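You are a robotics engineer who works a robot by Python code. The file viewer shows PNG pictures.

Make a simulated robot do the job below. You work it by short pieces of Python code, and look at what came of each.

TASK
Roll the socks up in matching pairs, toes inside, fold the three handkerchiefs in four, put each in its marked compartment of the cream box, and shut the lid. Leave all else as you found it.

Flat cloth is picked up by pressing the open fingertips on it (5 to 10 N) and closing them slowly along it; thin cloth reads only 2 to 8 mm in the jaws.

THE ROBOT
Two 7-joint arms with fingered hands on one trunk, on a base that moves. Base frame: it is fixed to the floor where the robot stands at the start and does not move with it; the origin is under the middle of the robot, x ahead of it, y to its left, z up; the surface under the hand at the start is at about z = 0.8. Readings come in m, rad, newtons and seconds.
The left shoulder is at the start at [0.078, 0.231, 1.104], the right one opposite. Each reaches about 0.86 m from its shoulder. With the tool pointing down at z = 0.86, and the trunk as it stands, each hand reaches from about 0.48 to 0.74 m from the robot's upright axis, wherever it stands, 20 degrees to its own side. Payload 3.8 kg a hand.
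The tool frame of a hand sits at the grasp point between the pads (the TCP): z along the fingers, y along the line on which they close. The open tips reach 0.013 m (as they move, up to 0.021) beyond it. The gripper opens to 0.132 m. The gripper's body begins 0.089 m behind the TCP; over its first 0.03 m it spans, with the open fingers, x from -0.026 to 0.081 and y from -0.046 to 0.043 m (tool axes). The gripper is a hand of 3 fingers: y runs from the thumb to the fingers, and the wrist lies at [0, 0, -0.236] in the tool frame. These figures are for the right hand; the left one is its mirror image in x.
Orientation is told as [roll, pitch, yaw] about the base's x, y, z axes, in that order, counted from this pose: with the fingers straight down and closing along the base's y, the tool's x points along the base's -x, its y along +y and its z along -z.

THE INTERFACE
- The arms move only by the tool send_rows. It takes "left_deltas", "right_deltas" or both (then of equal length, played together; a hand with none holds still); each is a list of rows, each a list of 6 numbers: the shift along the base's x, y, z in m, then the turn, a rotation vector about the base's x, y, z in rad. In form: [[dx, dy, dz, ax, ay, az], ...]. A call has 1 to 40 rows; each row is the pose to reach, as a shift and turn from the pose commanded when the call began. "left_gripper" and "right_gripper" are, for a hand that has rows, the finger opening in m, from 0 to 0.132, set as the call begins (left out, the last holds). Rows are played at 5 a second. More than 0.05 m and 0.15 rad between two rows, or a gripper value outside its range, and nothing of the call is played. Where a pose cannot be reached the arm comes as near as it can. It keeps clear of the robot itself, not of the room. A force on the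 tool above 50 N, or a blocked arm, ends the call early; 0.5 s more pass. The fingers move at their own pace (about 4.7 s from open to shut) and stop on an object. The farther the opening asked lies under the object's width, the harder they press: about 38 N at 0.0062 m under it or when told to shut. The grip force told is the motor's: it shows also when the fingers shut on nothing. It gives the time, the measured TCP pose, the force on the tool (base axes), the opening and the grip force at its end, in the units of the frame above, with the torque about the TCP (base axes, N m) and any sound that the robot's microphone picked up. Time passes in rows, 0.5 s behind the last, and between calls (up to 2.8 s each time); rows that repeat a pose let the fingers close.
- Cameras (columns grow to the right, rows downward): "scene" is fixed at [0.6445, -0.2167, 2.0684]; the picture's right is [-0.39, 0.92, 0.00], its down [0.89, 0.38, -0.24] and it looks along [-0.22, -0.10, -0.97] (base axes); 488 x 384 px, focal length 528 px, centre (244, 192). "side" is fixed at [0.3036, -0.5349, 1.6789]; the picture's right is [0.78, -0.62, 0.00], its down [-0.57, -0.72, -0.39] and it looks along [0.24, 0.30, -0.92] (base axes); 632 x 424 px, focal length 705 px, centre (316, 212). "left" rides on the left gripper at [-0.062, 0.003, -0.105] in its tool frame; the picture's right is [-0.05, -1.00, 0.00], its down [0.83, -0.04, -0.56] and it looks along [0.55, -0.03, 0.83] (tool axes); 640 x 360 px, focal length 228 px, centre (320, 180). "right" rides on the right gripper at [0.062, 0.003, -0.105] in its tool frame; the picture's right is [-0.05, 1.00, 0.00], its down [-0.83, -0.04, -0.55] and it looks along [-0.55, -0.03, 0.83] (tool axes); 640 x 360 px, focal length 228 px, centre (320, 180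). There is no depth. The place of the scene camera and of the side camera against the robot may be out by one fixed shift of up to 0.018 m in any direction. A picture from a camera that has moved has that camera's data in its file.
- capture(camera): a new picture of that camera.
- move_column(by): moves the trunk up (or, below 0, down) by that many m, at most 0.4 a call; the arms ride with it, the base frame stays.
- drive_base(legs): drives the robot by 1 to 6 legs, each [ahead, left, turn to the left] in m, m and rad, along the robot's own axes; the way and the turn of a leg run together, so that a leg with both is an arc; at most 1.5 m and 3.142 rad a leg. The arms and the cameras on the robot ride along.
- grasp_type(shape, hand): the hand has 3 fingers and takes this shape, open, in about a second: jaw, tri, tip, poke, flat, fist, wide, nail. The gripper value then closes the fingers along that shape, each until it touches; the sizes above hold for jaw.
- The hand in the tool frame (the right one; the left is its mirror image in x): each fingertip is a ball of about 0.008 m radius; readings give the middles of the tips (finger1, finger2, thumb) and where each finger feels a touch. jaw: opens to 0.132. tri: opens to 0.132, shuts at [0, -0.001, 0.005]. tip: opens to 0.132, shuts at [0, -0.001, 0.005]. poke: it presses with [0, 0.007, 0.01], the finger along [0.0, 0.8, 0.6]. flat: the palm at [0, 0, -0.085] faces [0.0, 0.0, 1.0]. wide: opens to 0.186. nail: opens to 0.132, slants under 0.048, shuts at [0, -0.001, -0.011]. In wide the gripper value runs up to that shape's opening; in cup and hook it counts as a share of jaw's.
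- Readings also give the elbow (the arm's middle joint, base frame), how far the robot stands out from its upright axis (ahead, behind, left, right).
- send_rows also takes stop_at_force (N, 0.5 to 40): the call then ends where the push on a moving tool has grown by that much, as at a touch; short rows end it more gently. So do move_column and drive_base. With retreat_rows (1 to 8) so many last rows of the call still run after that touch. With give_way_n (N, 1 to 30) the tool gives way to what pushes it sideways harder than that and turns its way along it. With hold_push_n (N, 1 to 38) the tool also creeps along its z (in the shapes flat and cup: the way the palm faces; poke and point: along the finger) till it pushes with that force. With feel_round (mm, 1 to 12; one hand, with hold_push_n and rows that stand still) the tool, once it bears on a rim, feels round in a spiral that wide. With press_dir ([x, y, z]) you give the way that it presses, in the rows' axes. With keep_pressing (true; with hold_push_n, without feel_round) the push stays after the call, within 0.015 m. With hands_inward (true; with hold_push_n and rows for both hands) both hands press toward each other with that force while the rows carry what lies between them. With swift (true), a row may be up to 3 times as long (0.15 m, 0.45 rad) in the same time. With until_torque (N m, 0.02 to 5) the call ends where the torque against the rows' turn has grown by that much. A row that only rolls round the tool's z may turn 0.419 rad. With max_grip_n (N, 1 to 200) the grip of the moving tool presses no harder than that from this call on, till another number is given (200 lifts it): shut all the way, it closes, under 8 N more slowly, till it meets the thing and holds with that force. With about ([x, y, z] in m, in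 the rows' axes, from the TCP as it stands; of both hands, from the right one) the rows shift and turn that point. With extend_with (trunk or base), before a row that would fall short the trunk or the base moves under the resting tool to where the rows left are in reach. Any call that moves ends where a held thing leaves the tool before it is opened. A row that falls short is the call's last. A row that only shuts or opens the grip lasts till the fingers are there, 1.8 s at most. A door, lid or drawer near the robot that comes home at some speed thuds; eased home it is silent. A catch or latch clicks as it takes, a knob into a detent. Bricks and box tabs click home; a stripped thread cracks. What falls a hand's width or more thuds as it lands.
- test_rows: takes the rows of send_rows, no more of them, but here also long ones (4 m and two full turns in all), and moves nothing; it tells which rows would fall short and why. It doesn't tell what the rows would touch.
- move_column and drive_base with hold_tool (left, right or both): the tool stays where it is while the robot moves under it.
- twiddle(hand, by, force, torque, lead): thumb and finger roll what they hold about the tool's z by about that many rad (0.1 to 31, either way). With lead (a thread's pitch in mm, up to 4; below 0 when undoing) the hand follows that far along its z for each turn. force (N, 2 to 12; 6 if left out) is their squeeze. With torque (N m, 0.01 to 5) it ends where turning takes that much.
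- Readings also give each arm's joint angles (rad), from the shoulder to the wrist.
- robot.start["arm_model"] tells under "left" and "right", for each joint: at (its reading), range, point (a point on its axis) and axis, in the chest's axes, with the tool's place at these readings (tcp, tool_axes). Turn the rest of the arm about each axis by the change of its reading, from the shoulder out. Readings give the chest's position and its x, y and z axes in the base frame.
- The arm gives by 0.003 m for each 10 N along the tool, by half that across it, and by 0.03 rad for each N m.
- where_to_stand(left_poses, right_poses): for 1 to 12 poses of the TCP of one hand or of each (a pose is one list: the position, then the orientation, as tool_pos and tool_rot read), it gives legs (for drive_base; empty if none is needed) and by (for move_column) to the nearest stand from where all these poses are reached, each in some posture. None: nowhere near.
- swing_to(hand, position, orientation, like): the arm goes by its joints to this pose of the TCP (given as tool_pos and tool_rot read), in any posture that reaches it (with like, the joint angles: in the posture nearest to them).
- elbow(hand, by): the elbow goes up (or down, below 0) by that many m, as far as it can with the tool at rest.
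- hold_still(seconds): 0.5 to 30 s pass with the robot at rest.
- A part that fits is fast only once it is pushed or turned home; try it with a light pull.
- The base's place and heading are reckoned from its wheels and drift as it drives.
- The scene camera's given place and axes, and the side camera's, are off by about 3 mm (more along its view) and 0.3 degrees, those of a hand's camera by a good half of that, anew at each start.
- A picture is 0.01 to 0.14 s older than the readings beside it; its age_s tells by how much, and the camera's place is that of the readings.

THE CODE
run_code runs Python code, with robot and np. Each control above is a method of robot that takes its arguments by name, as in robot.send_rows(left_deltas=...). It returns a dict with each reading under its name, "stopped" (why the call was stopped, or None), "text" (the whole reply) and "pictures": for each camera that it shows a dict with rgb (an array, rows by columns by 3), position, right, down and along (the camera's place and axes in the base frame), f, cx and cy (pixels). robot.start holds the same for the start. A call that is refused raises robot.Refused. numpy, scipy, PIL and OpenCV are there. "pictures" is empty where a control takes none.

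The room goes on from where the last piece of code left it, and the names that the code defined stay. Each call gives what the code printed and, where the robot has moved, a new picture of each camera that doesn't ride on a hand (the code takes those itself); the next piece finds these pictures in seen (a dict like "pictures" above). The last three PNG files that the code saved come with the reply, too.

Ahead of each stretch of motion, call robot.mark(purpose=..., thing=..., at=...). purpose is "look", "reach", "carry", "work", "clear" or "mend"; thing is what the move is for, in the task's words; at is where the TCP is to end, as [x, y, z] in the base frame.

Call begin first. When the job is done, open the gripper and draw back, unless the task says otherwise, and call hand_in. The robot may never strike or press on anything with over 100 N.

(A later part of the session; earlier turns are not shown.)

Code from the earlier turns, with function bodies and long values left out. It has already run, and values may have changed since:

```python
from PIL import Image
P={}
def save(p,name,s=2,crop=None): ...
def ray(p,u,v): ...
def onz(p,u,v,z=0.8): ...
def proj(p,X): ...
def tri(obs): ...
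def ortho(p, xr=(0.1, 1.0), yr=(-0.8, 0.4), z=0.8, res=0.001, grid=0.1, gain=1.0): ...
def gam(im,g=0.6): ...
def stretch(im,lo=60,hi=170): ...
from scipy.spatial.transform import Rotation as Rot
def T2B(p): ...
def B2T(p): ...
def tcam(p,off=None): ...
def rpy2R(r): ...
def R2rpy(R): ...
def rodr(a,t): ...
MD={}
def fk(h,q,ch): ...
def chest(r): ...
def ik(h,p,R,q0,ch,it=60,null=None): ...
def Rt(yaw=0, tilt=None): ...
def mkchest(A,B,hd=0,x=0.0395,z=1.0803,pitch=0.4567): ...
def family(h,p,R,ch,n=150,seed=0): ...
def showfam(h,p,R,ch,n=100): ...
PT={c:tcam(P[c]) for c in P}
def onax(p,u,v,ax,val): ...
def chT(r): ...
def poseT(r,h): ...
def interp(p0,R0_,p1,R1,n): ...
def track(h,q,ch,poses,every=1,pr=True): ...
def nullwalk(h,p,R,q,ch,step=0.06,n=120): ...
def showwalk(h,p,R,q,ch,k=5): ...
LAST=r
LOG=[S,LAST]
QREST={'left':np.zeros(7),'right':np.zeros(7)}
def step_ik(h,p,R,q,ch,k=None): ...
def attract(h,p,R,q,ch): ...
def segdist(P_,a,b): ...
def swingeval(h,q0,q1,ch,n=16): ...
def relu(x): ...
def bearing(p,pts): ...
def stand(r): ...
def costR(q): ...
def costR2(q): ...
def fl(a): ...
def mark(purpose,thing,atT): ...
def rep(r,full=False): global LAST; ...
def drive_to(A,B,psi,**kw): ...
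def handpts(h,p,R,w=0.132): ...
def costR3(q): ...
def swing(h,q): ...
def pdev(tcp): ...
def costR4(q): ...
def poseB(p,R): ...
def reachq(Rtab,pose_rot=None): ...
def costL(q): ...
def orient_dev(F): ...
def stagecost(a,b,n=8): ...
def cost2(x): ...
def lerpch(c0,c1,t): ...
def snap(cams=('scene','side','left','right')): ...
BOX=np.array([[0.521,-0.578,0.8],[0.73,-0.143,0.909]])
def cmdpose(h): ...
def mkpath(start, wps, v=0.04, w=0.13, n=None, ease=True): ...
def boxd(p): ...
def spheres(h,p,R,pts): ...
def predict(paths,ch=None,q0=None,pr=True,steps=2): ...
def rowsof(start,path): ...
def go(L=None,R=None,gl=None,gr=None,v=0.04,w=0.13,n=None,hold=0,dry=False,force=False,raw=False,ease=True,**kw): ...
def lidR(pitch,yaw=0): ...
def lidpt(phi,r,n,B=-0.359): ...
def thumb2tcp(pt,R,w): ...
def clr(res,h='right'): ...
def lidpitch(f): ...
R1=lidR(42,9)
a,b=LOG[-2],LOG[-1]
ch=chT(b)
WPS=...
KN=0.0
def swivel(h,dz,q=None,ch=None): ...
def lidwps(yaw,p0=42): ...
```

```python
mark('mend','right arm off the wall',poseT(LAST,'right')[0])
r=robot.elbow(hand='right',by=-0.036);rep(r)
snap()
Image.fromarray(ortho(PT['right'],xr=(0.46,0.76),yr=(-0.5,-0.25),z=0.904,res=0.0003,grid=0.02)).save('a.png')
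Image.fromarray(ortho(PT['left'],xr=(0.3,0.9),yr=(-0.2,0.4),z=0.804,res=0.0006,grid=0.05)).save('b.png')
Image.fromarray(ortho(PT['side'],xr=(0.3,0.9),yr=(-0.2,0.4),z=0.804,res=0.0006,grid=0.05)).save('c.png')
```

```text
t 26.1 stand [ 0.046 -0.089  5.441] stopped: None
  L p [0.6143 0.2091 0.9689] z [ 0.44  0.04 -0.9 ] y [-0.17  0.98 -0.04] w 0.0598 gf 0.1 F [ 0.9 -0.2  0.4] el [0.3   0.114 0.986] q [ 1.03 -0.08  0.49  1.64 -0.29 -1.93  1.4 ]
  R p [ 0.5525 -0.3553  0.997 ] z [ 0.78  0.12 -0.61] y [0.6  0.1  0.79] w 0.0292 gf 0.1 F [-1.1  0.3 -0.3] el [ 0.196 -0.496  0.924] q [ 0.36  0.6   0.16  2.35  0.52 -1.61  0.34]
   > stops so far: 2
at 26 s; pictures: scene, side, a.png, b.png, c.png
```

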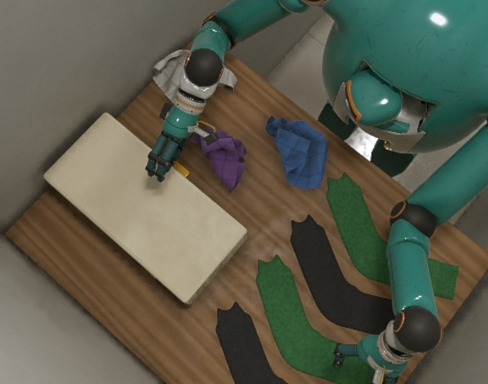

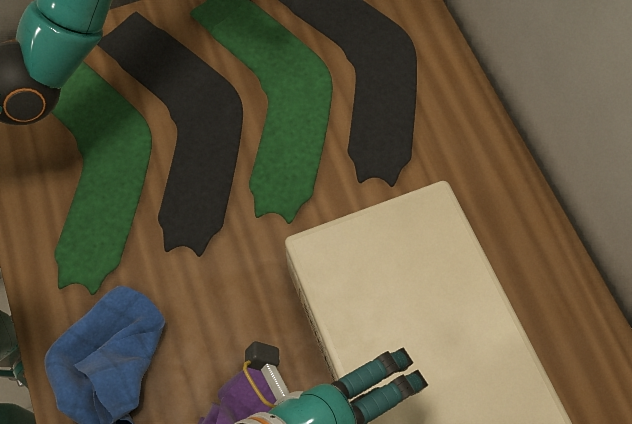

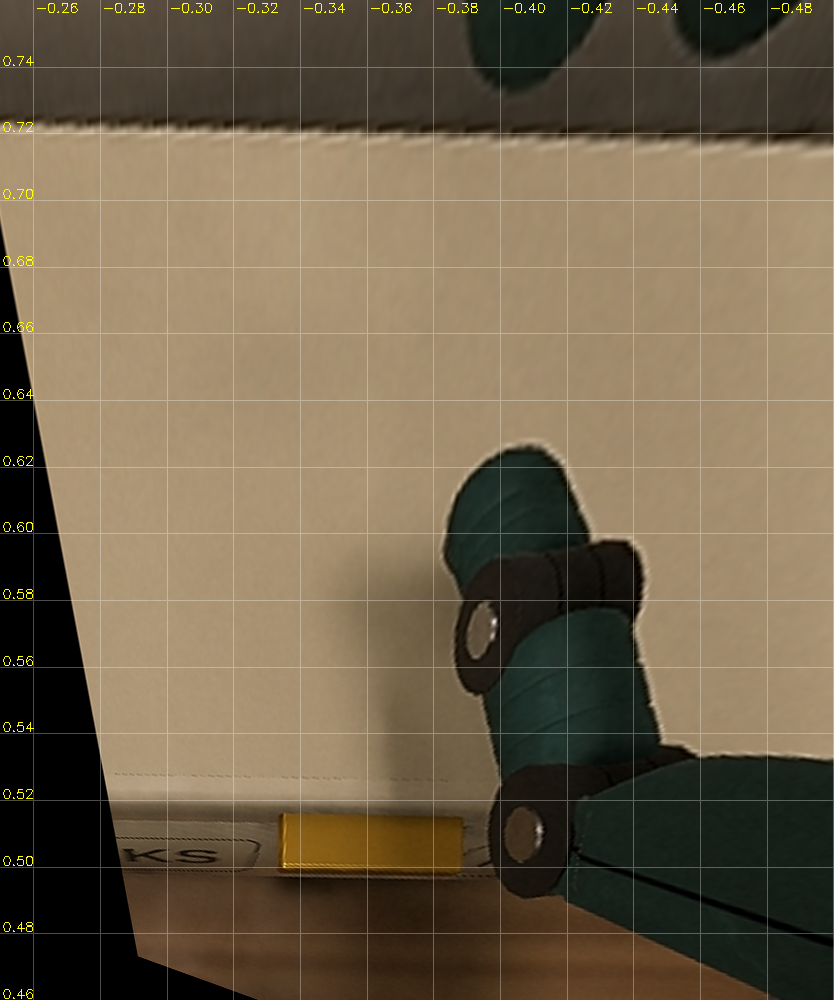

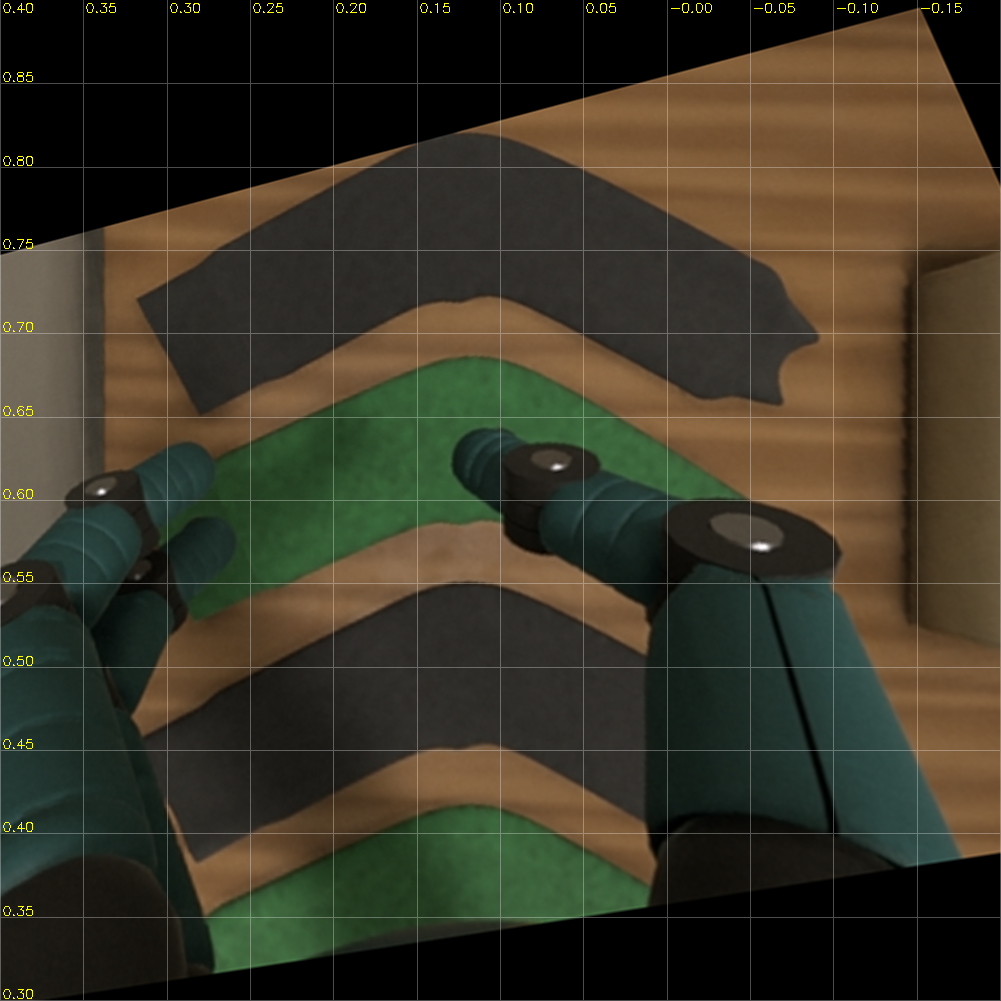

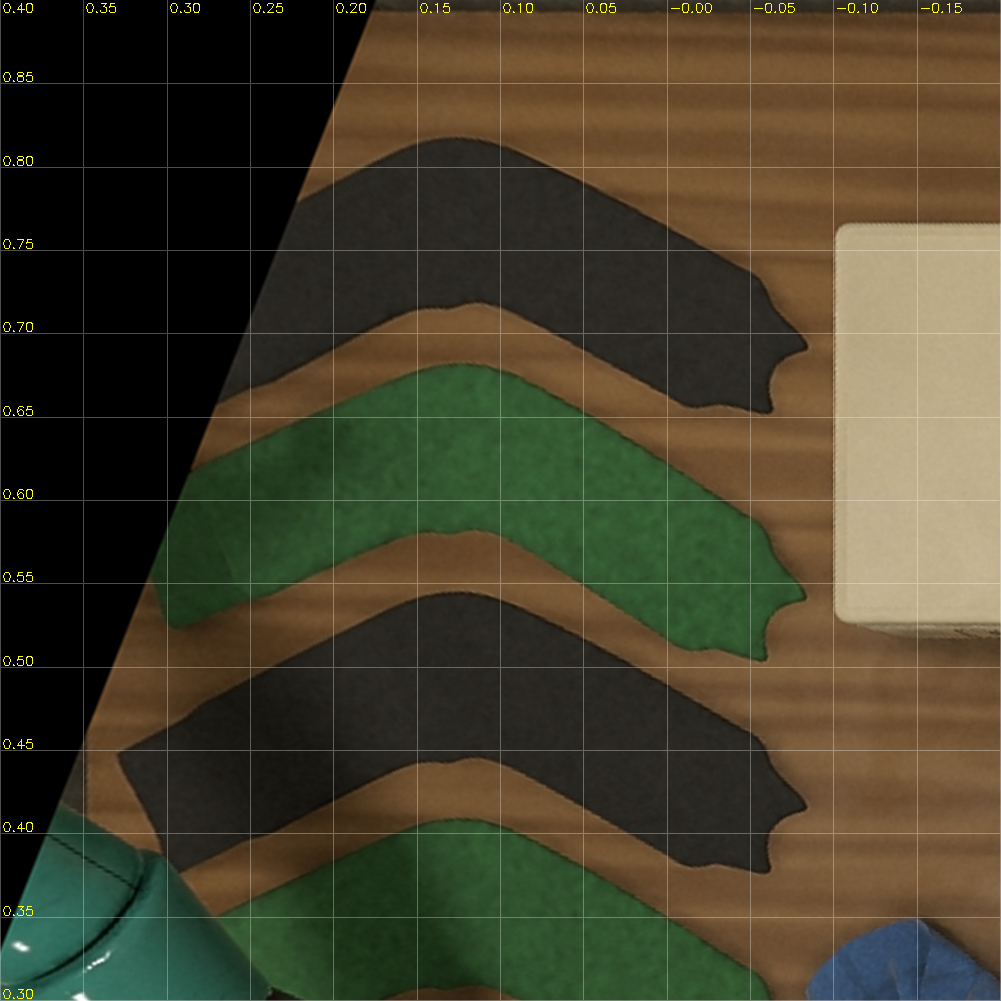

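```python
R1=lidR(42,4)
pre=thumb2tcp(np.array([0.485,-0.362,0.879]),R1,0.036);ins=thumb2tcp(np.array([0.508,-0.361,0.879]),R1,0.036)
mark('reach','lid of the cream box',ins)
st=cmdpose('right')
path=mkpath(st,[([0.51,-0.36,0.955],R1),(pre+[0.001,0,0.02],R1),(pre,R1)],v=0.025)+interp(pre,R1,ins,R1,3)
r=go(R=path,raw=True,gr=0.036)
snap();save(P['right'],'right.png',2)
```

```text
pred right 9 rows; err 0.000 wallL 0.639 wallR 0.038 back 0.395 table 0.036 box 0.057 atlim [] el [ 0.124 -0.484  0.895] q [ 0.14  0.51  0.05  2.34  0.32 -1.46  0.36]
t 28.2 stand [ 0.046 -0.089  5.441] stopped: None
  L p [0.6144 0.2092 0.9684] z [ 0.44  0.04 -0.9 ] y [-0.17  0.98 -0.04] w 0.0598 gf 0.0 F [ 1.  -0.5  0.1] el [0.3   0.114 0.985] q [ 1.03 -0.08  0.49  1.64 -0.29 -1.93  1.4 ]
  R p [ 0.5219 -0.3599  0.901 ] z [ 0.74  0.05 -0.67] y [0.67 0.05 0.75] w 0.0360 gf 0.0 F [-2.2  0.1 -1.6] el [ 0.122 -0.484  0.895] q [ 0.13  0.51  0.05  2.34  0.32 -1.45  0.36]
   > right_touch: [-, -, [0.0004, -0.0243, -0.0079]]
   > right joints allow a turn about the tool's z of: [1.571, -4.712]
   > stops so far: 2
at 28 s; pictures: scene, side, right.png
```

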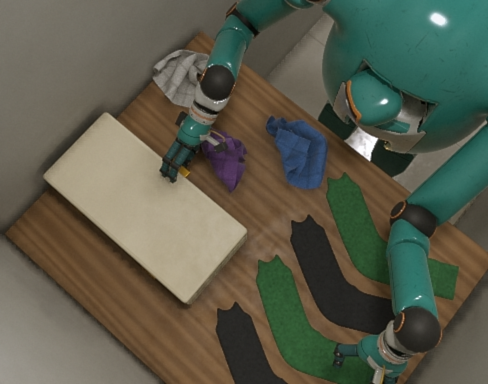

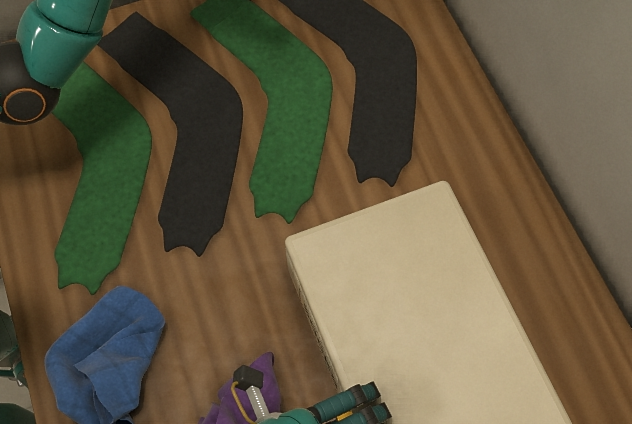

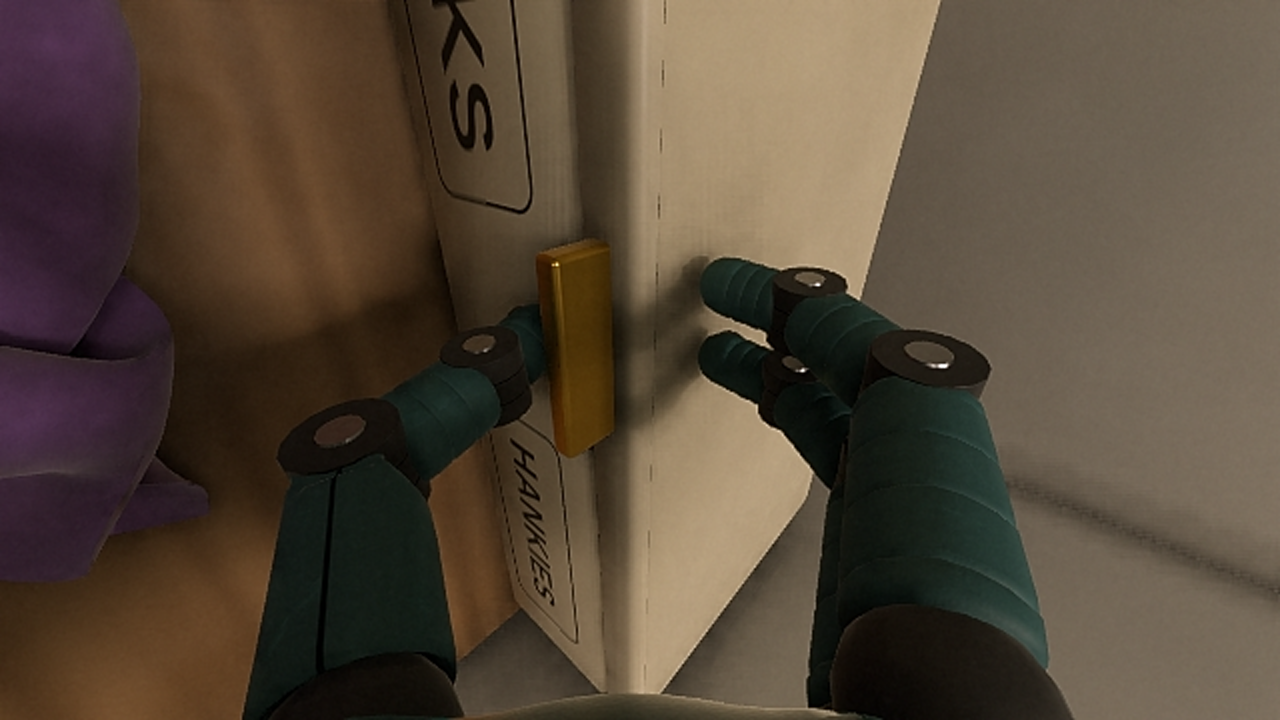

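```python
HG=np.array([0.732,0.886])
def lidarc(phis,pitchf,r=0.223,n=-0.007,w=0.036,yawf=lambda f:4*(1-f/100)):
    out=[]
    for f in phis:
        R=lidR(pitchf(f),yawf(f));out.append((thumb2tcp(lidpt(f,r,n,-0.361),R,w(f) if callable(w) else w),R))
    return out
path=lidarc([1,2.5,5,9,14,20,27,34,41,48,54,58,60],lambda f:42)
mark('work','lid of the cream box',path[-1][0])
r=go(R=path,raw=True,stop_at_force=None) if False else go(R=path,raw=True)
snap();save(P['right'],'right.png',2);save(P['scene'],'scene.png',3)
```

```text
pred right 13 rows; err 0.000 wallL 0.636 wallR 0.045 back 0.306 table 0.034 box 0.058 atlim [] el [ 0.323 -0.472  1.009] q [ 0.83  0.67  0.11  2.05  0.52 -1.88  0.41]
t 31.2 stand [ 0.046 -0.089  5.441] stopped: None
  L p [0.6143 0.2092 0.9685] z [ 0.44  0.04 -0.9 ] y [-0.17  0.98 -0.04] w 0.0598 gf 0.0 F [ 0.7 -1.   0.5] el [0.299 0.114 0.986] q [ 1.03 -0.08  0.49  1.64 -0.29 -1.93  1.4 ]
  R p [ 0.6297 -0.3613  1.0985] z [ 0.74  0.02 -0.67] y [0.67 0.02 0.74] w 0.0350 gf 0.1 F [-1.5  0.3 -0.5] el [ 0.314 -0.509  1.035] q [ 0.83  0.82  0.    2.04  0.64 -1.79  0.55]
   > right_touch: [-, -, [-0.0005, -0.0191, 0.0071]]
   > right joints allow a turn about the tool's z of: [2.967, -4.014]
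   > stops so far: 2
at 31 s; pictures: scene, side, right.png, scene.png
```

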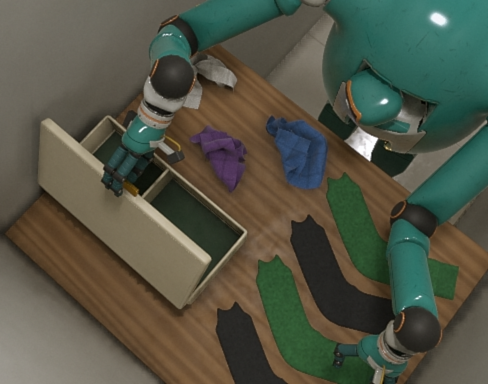

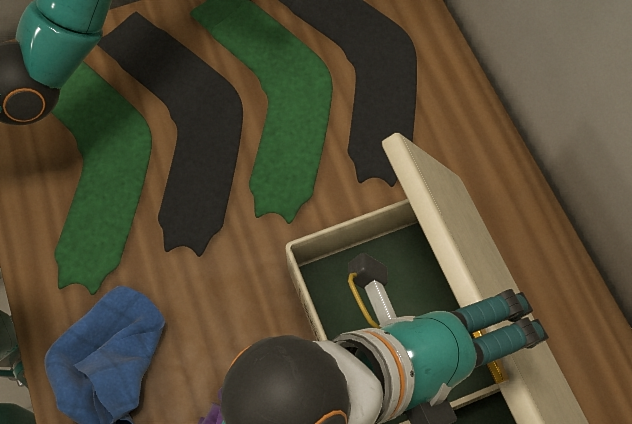

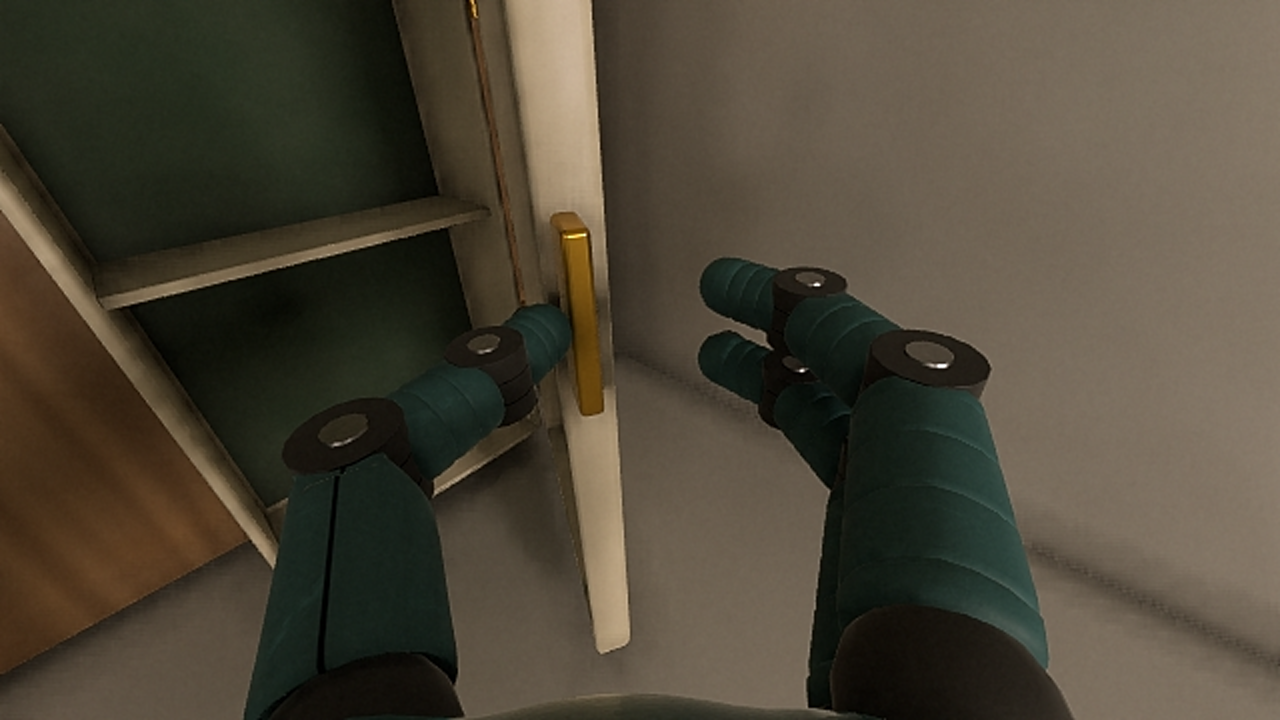

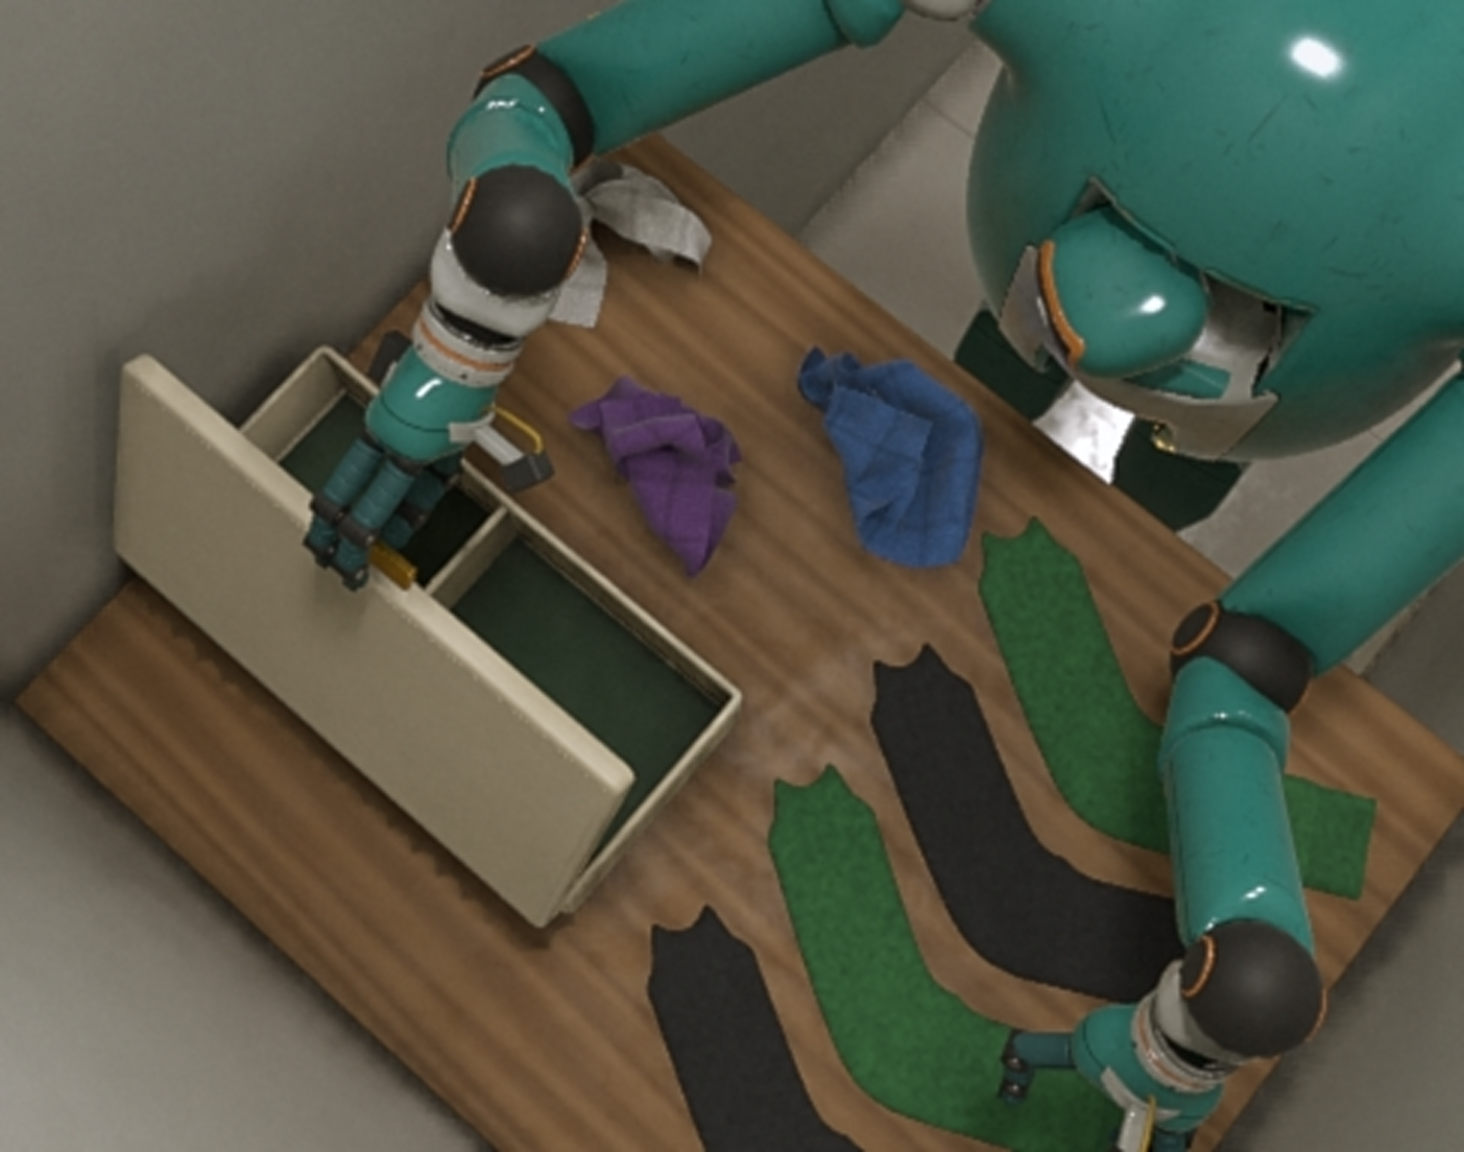

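```python
LM,LK=0.2,0.3
def step_ik(h,p,R,q,ch,k=None):
    k=KN if k is None else k
    pp,RR,pts,axs=fk(h,q,ch)
    J=np.r_[np.cross(axs,pp-pts).T,axs.T];v=np.linalg.svd(J)[2][-1]
    rng=MD[h]['rng']
    g=k*(q-QREST[h])+LK*(relu(q-(rng[:,1]-LM))-relu(rng[:,0]+LM-q))
    q=np.clip(q-v*(v@g),rng[:,0]+0.02,rng[:,1]-0.02)
    return ik(h,np.array(p),R,q,ch,it=30)
CASES=[]
a,b=LOG[-2],LOG[-1];CASES.append(('right',a,b,path))
i=[k for k,l in enumerate(LOG) if l['stopped'] and 'row 16' in l['stopped']][0];a,b=LOG[i-1],LOG[i]
for h in ['left','right']:
    pth=mkpath(poseT(a,h),WPS[h],n=17);CASES.append((h,a,b,pth[:13]+[fk(h,np.array(b[h+'_joint angles']),chT(b))[:2]]))
def simcase(c):
    h,a,b,pth=c;ch=chT(b);q=np.array(a[h+'_joint angles']);prev=fk(h,q,ch)[:2]
    for p,R in pth:
        for pi,Ri in interp(prev[0],prev[1],p,R,2): q,e,pts=step_ik(h,pi,Ri,q,ch)
        prev=(p,R)
    return (q-np.array(b[h+'_joint angles']))
for LM in [0.15,0.2,0.25,0.3,0.4]:
    for LK in [0.3,1,3,10]:
        print(LM,LK,[np.round(simcase(c)[1],3) for c in CASES])
```

```text
0.15 0.3 [np.float64(-0.14), np.float64(0.001), np.float64(0.005)]
0.15 1 [np.float64(-0.123), np.float64(-0.004), np.float64(0.005)]
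0.15 3 [np.float64(-0.103), np.float64(-0.018), np.float64(0.005)]
0.15 10 [np.float64(-0.092), np.float64(-0.062), np.float64(0.005)]
0.2 0.3 [np.float64(-0.119), np.float64(-0.003), np.float64(0.005)]
0.2 1 [np.float64(-0.067), np.float64(-0.017), np.float64(0.005)]
0.2 3 [np.float64(-0.023), np.float64(-0.057), np.float64(0.005)]
0.2 10 [np.float64(-0.013), np.float64(-0.149), np.float64(0.005)]
0.25 0.3 [np.float64(-0.093), np.float64(-0.008), np.float64(0.005)]
0.25 1 [np.float64(-0.003), np.float64(-0.035), np.float64(0.005)]
0.25 3 [np.float64(0.053), np.float64(-0.105), np.float64(0.005)]
0.25 10 [np.float64(0.059), np.float64(-0.13), np.float64(0.006)]
0.3 0.3 [np.float64(-0.064), np.float64(-0.005), np.float64(0.005)]
0.3 1 [np.float64(0.064), np.float64(-0.035), np.float64(0.006)]
0.3 3 [np.float64(0.124), np.float64(-0.087), np.float64(0.006)]
0.3 10 [np.float64(0.127), np.float64(-0.109), np.float64(0.009)]
0.4 0.3 [np.float64(0.004), np.float64(0.048), np.float64(0.005)]
0.4 1 [np.float64(0.2), np.float64(0.052), np.float64(0.006)]
0.4 3 [np.float64(0.253), np.float64(0.195), np.float64(0.009)]
0.4 10 [np.float64(0.255), np.float64(0.915), np.float64(0.019)]
at 31 s; pictures: none, as the robot has not moved
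```

```python
LM,LK=0.27,1.0
save(P['side'],'a.png',8,crop=(360,115,480,230));save(P['scene'],'b.png',10,crop=(160,220,255,320))
for n,u,v in [('tabL tip inner',563/2,234/2),('tabL tip outer',588/2,232/2),('tabL root inner',552/2,218/2),('tabL root outer',576/2,212/2)]:
    print(n,onax(PT['right'],u,v,1,-0.333).round(4))
for n,u,v in [('tabR tip inner',583/2,415/2),('tabR tip outer',603/2,412/2)]:
    print(n,onax(PT['right'],u,v,1,-0.388).round(4))
for n,u,v in [('lidR inner',598/2,654/2),('lidR outer',630/2,645/2)]:
    print(n,onax(PT['right'],u,v,1,-0.578).round(4))
p,R=poseT(LAST,'right');print('thumb',p+R@np.array(LAST['right_fingertips'][2]),'touch',p+R@np.array([-0.0005,-0.0191,0.0071]))
```

```text
tabL tip inner [ 0.6159 -0.333   1.0885]
tabL tip outer [ 0.6203 -0.333   1.0921]
tabL root inner [ 0.6227 -0.333   1.076 ]
tabL root outer [ 0.6301 -0.333   1.0767]
tabR tip inner [ 0.617  -0.388   1.0859]
tabR tip outer [ 0.6218 -0.388   1.0894]
lidR inner [ 0.6239 -0.578   1.0622]
lidR outer [ 0.6393 -0.578   1.0725]
thumb [ 0.6146078  -0.36104295  1.07602941] touch [ 0.62217778 -0.36205631  1.07958448]
at 31 s; pictures: a.png, b.png
```

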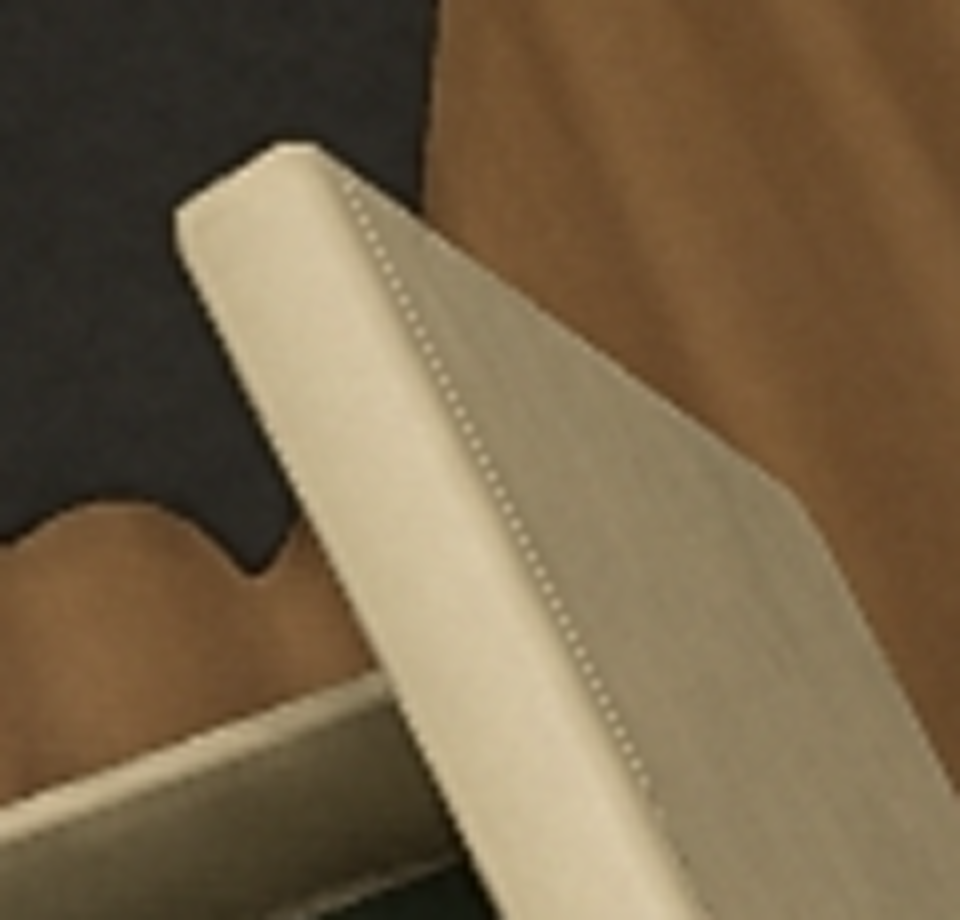

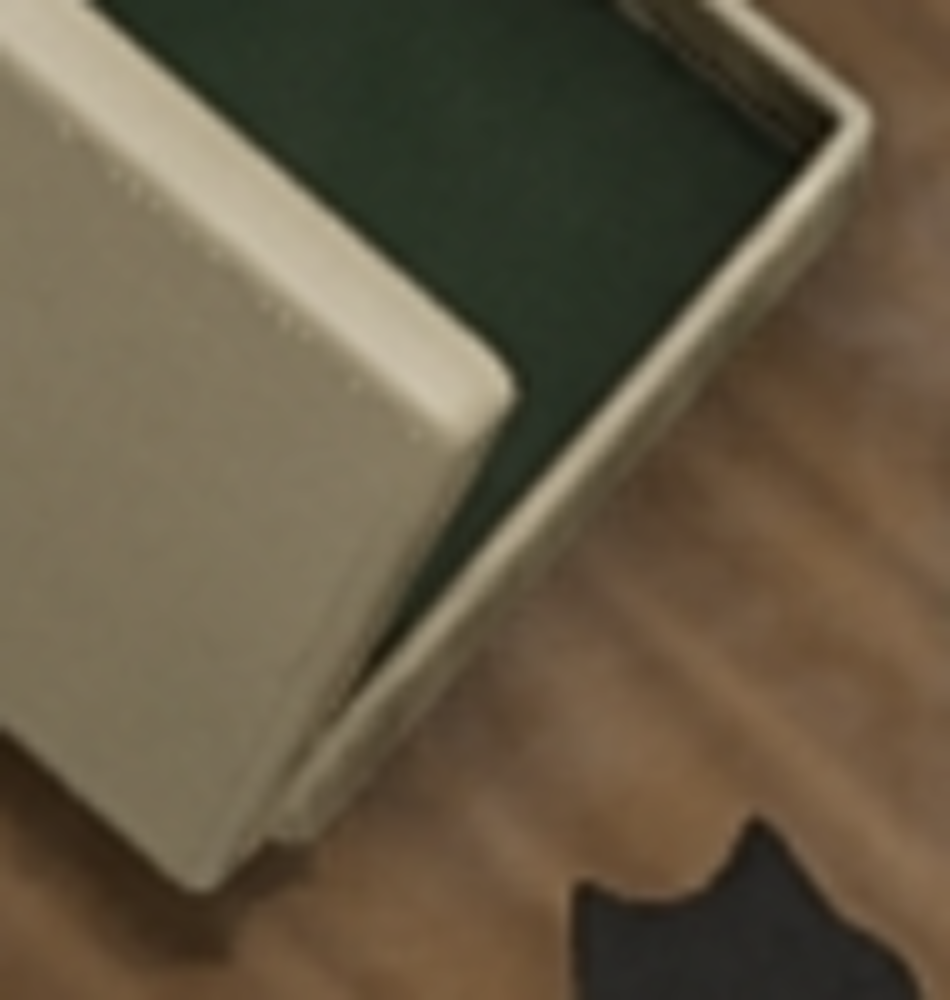

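```python
pf=lambda f: np.interp(f,[60,72,92,105],[42,42,56,60])
path=lidarc([62,65,69,73,78,83,87,90,92],pf,r=0.222,w=lambda f:np.interp(f,[60,76],[0.035,0.009]))
path2=lidarc([94,96,98,100,102,104],pf,r=0.222,w=0.009)
ok,res=predict({'right':path+path2});clr(res)
mark('work','lid of the cream box',path2[-1][0])
r=go(R=path,raw=True,gr=0.009,max_grip_n=4)
snap();save(P['right'],'right.png',2)
```

```text
pred right 15 rows; err 0.000 wallL 0.634 wallR 0.023 back 0.120 table 0.168 box 0.170 atlim [] el [ 0.408 -0.407  1.179] q [ 1.47  0.7  -0.28  0.86  0.66 -1.61  0.22]
[ 0.315 -0.512  1.04 ] edge 0.238 [ 0.83  0.83 -0.01  2.02  0.65 -1.77  0.56] 0.0
[ 0.319 -0.511  1.047] edge 0.245 [ 0.86  0.84 -0.03  1.99  0.66 -1.75  0.56] 0.0
[ 0.326 -0.508  1.053] edge 0.251 [ 0.89  0.84 -0.05  1.94  0.65 -1.73  0.55] 0.0
[ 0.333 -0.502  1.06 ] edge 0.258 [ 0.93  0.84 -0.07  1.88  0.65 -1.73  0.53] 0.0
[ 0.349 -0.491  1.077] edge 0.275 [ 1.01  0.83 -0.1   1.75  0.67 -1.74  0.5 ] 0.0
[ 0.364 -0.478  1.096] edge 0.294 [ 1.1   0.81 -0.14  1.6   0.69 -1.75  0.45] 0.0
[ 0.375 -0.467  1.112] edge 0.310 [ 1.18  0.8  -0.17  1.47  0.7  -1.75  0.42] 0.0
[ 0.383 -0.457  1.125] edge 0.323 [ 1.23  0.79 -0.2   1.36  0.7  -1.74  0.38] 0.0
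[ 0.388 -0.45   1.134] edge 0.332 [ 1.27  0.78 -0.21  1.29  0.7  -1.73  0.36] 0.0
[ 0.391 -0.444  1.14 ] edge 0.338 [ 1.3   0.77 -0.22  1.23  0.69 -1.72  0.34] 0.0
[ 0.395 -0.438  1.147] edge 0.345 [ 1.33  0.76 -0.24  1.16  0.69 -1.7   0.32] 0.0
[ 0.398 -0.431  1.154] edge 0.352 [ 1.36  0.74 -0.25  1.1   0.68 -1.68  0.3 ] 0.0
[ 0.402 -0.424  1.161] edge 0.359 [ 1.39  0.73 -0.26  1.02  0.68 -1.66  0.27] 0.0
[ 0.405 -0.416  1.17 ] edge 0.368 [ 1.43  0.72 -0.27  0.95  0.67 -1.64  0.25] 0.0
[ 0.408 -0.407  1.179] edge 0.377 [ 1.47  0.7  -0.28  0.86  0.66 -1.61  0.22] 0.0
 pred right 9 rows; err 0.000 wallL 0.634 wallR 0.023 back 0.173 table 0.168 box 0.170 atlim [] el [ 0.388 -0.45   1.134] q [ 1.27  0.78 -0.21  1.29  0.7  -1.73  0.36]
NOT SENT
at 31 s; pictures: scene, side, right.png
```

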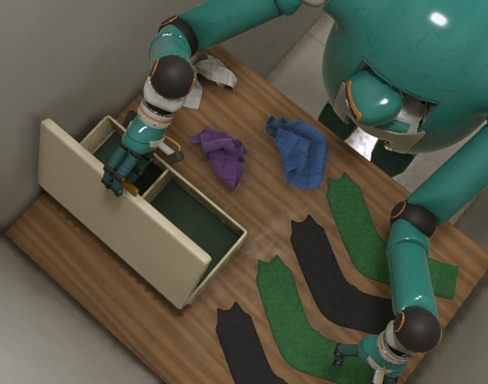

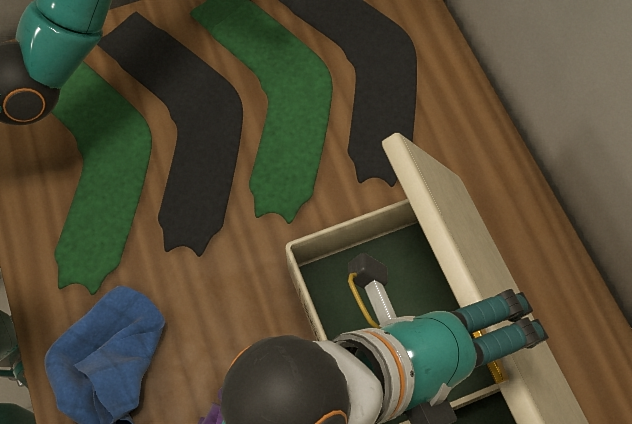

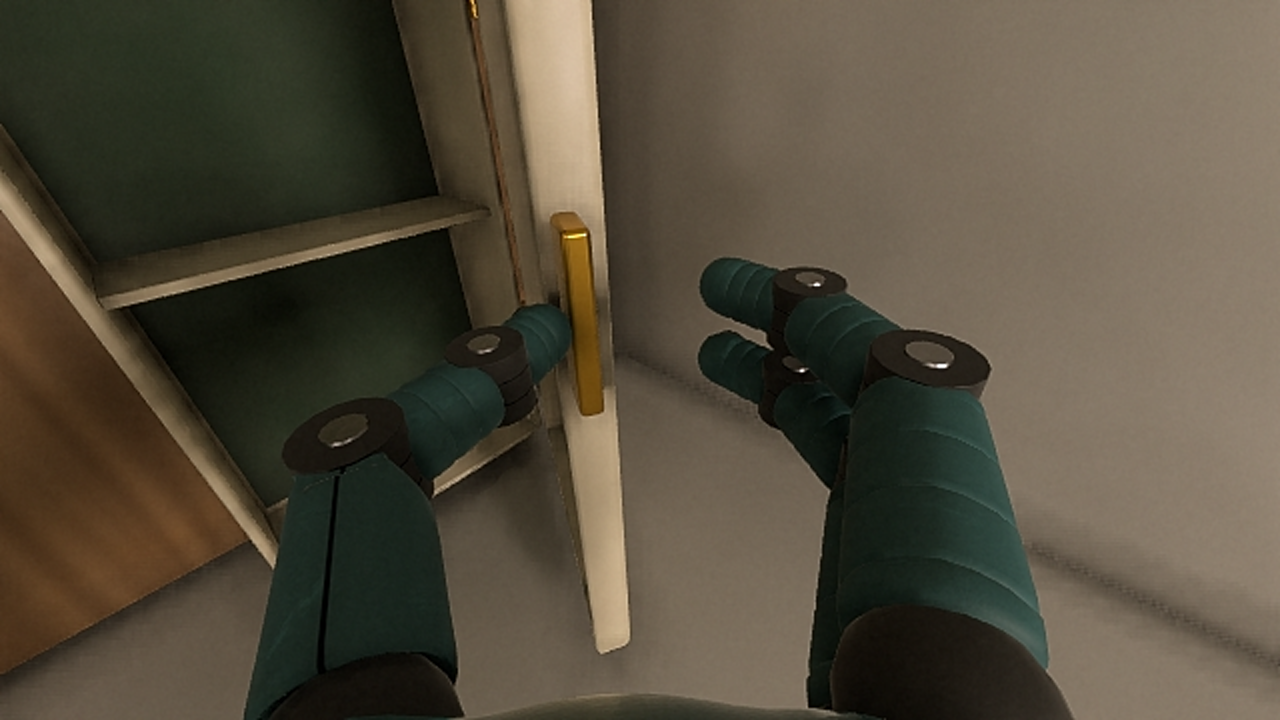

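```python
r=go(R=path,raw=True,gr=0.009,max_grip_n=4,force=True)
snap();save(P['right'],'right.png',2)
```

```text
pred right 9 rows; err 0.000 wallL 0.634 wallR 0.023 back 0.173 table 0.168 box 0.170 atlim [] el [ 0.388 -0.45   1.134] q [ 1.27  0.78 -0.21  1.29  0.7  -1.73  0.36]
t 33.5 stand [ 0.046 -0.089  5.441] stopped: None
  L p [0.6144 0.2092 0.9684] z [ 0.44  0.04 -0.9 ] y [-0.17  0.98 -0.04] w 0.0598 gf 0.1 F [ 0.8 -0.9  0.4] el [0.299 0.114 0.986] q [ 1.03 -0.08  0.49  1.64 -0.29 -1.93  1.4 ]
  R p [ 0.7409 -0.36    1.1185] z [ 0.56  0.01 -0.83] y [0.83 0.01 0.56] w 0.0129 gf 0.0 F [-0.9  0.1 -0.1] el [ 0.389 -0.444  1.128] q [ 1.26  0.75 -0.17  1.29  0.66 -1.75  0.33]
   > right joints allow a turn about the tool's z of: [3.665, -3.491]
   > stops so far: 2
at 33 s; pictures: scene, side, right.png
```

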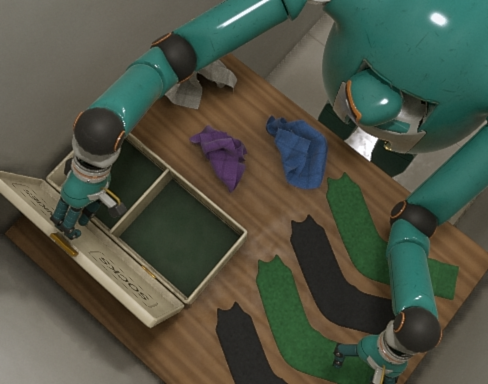

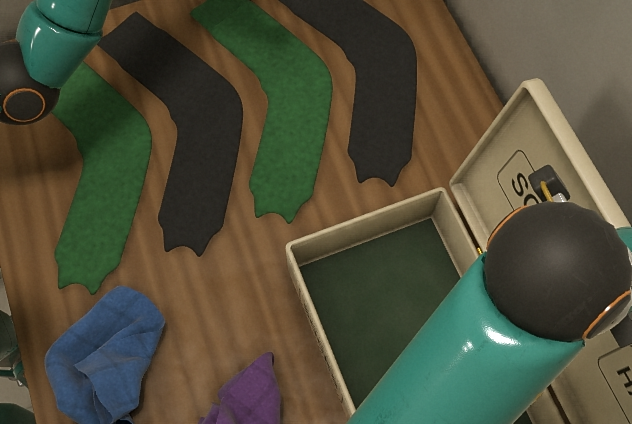

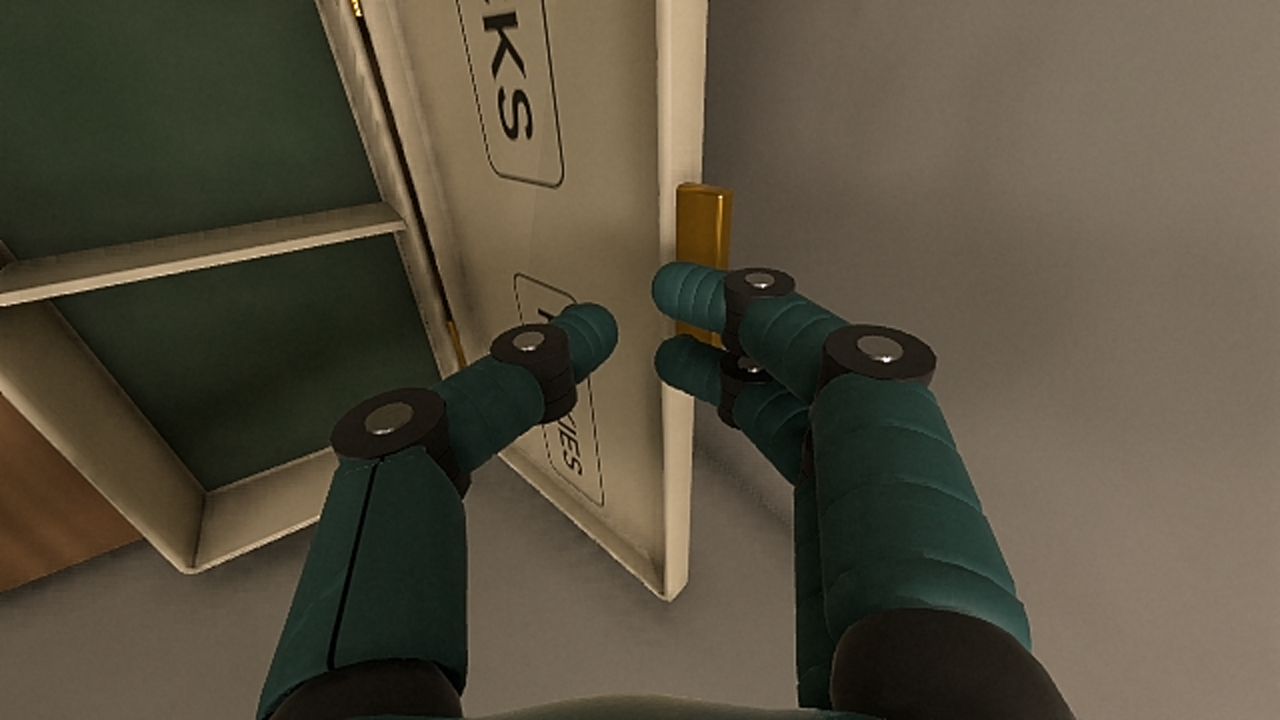

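```python
for n,u,v in [('tabL tip',722/2,192/2),('tabL root',680/2,184/2)]:
    x=onax(PT['right'],u,v,1,-0.333);print(n,x.round(4),np.hypot(x[0]-HG[0],x[2]-HG[1]),np.degrees(np.arctan2(x[2]-HG[1],HG[0]-x[0])))
LIDOPEN=True;LIDB=np.array([[0.73,-0.578,0.88],[0.82,-0.143,1.12]]);BOX[1,2]=0.888
def pinchR(yaw,tilt=0):
    # tilt about the closing axis; positive leans the wrist toward the tool's +x at yaw 0 (the robot)
    return Rot.from_euler('z',np.radians(yaw)).as_matrix()@Rt(0,[0,-tilt,0])
G2toe=np.array([0.528,-0.076]);uf=np.array([0.5,0.866]);G2cuff=np.array([0.565,0.300]);ul=np.array([-0.39,0.92])
pR=G2toe+0.047*uf;pL=G2cuff-0.043*ul;print(pR,pL)
wR=[([0.68,-0.30,1.10],Rt(-80,[0,-35,0])),([0.59,-0.1,0.97],Rt(-45,[0,-18,0])),([*pR,0.86],pinchR(-30,3))]
wL=[([0.595,0.245,0.91],pinchR(20,12)),([*pL,0.86],pinchR(23,3))]
res=go(L=wL,R=wR,dry=True)
for h in res:
    for o in res[h][::2]: print(h,o[2][3].round(3),o[0].round(2),round(o[1],3))
```

```text
tabL tip [ 0.7805 -0.333   1.1051] 0.22442068859821787 102.47859506181196
tabL root [ 0.7781 -0.333   1.0883] 0.20750917363018456 102.84272397776911
[ 0.5515   -0.035298] [0.58177 0.26044]
 pred left 13 rows; err 0.000 wallL 0.049 wallR 0.622 back 0.242 table 0.117 box 0.264 atlim [] el [0.326 0.095 1.031] q [ 1.24 -0.13  1.05  1.23 -0.8  -1.81  1.32]
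 pred right 13 rows; err 0.000 wallL 0.334 wallR 0.081 back 0.189 table 0.121 box 0.062 atlim [] el [ 0.399 -0.292  1.082] q [ 1.34  0.31 -1.01  1.22  1.1  -1.67  0.11]
 pred arms apart 0.108
left [0.301 0.11  0.989] [ 1.04 -0.09  0.52  1.63 -0.32 -1.93  1.39] 0.0
left [0.305 0.102 0.997] [ 1.08 -0.11  0.6   1.58 -0.42 -1.93  1.36] 0.0
left [0.31  0.094 1.005] [ 1.12 -0.14  0.7   1.52 -0.52 -1.91  1.34] 0.0
left [0.314 0.088 1.013] [ 1.16 -0.16  0.79  1.46 -0.62 -1.89  1.32] 0.0
left [0.318 0.088 1.02 ] [ 1.19 -0.16  0.88  1.38 -0.69 -1.86  1.32] 0.0
left [0.323 0.092 1.026] [ 1.22 -0.14  0.97  1.3  -0.75 -1.84  1.32] 0.0
left [0.326 0.095 1.031] [ 1.24 -0.13  1.05  1.23 -0.8  -1.81  1.32] 0.0
right [ 0.386 -0.448  1.119] [ 1.23  0.75 -0.18  1.39  0.67 -1.79  0.36] 0.0
right [ 0.378 -0.454  1.101] [ 1.17  0.76 -0.29  1.67  0.74 -1.87  0.45] 0.0
right [ 0.387 -0.44   1.111] [ 1.23  0.74 -0.49  1.71  0.86 -1.87  0.49] 0.0
right [ 0.399 -0.411  1.119] [ 1.31  0.68 -0.7   1.68  0.95 -1.82  0.5 ] 0.0
right [ 0.407 -0.37   1.117] [ 1.36  0.57 -0.87  1.59  1.   -1.77  0.43] 0.0
right [ 0.406 -0.327  1.098] [ 1.35  0.43 -0.95  1.41  1.06 -1.71  0.27] 0.0
right [ 0.399 -0.292  1.082] [ 1.34  0.31 -1.01  1.22  1.1  -1.67  0.11] 0.0
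at 33 s; pictures: scene, side
```

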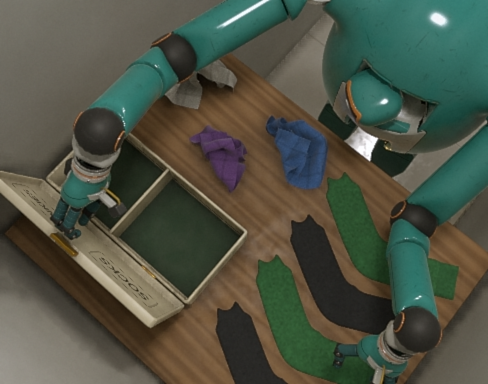

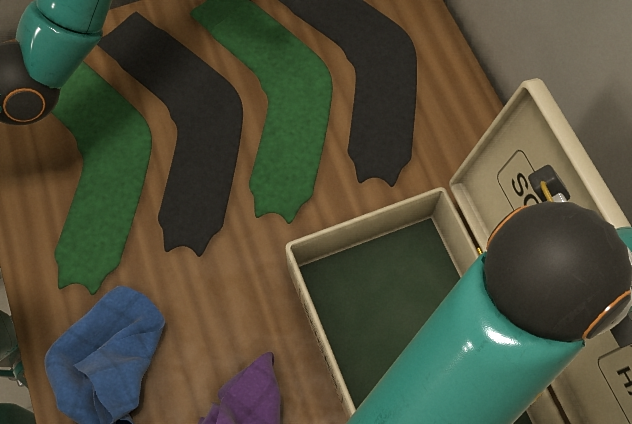

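```python
mark('reach','green sock',[*pR,0.818])
r=go(L=wL,R=wR,gl=0.05,gr=0.05,max_grip_n=15)
def osave(c,name,xr,yr,z=0.804,res=0.0004,grid=0.02,g=None):
    p=dict(PT[c])
    if g: p['rgb']=gam(p['rgb'],g)
    Image.fromarray(ortho(p,xr=xr,yr=yr,z=z,res=res,grid=grid)).save(name)
snap();osave('right','a.png',(0.44,0.70),(-0.17,0.13));osave('left','b.png',(0.44,0.70),(0.1,0.38));save(P['right'],'right.png',2)
```

```text
pred left 13 rows; err 0.000 wallL 0.049 wallR 0.622 back 0.242 table 0.117 box 0.264 atlim [] el [0.326 0.095 1.031] q [ 1.24 -0.13  1.05  1.23 -0.8  -1.81  1.32]
 pred right 13 rows; err 0.000 wallL 0.334 wallR 0.081 back 0.189 table 0.121 box 0.062 atlim [] el [ 0.399 -0.292  1.082] q [ 1.34  0.31 -1.01  1.22  1.1  -1.67  0.11]
 pred arms apart 0.108
t 36.6 stand [ 0.046 -0.089  5.441] stopped: None
  L p [0.5821 0.2609 0.8605] z [ 0.05  0.02 -1.  ] y [-0.39  0.92 -0.  ] w 0.0496 gf 0.1 F [ 0.2 -0.1  0.6] el [0.309 0.151 0.995] q [ 1.05  0.04  0.62  1.23 -0.37 -1.96  1.56]
  R p [ 0.5515 -0.0364  0.8599] z [ 0.05 -0.02 -1.  ] y [0.5  0.86 0.  ] w 0.0496 gf 0.0 F [-0.1  0.1  0.1] el [ 0.397 -0.293  1.078] q [ 1.33  0.31 -0.98  1.23  1.07 -1.68  0.11]
   > left joints allow a turn about the tool's z of: [5.236, -1.745]
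   > right joints allow a turn about the tool's z of: [3.665, -3.142]
   > stops so far: 2
at 37 s; pictures: scene, side, a.png, b.png, right.png
```

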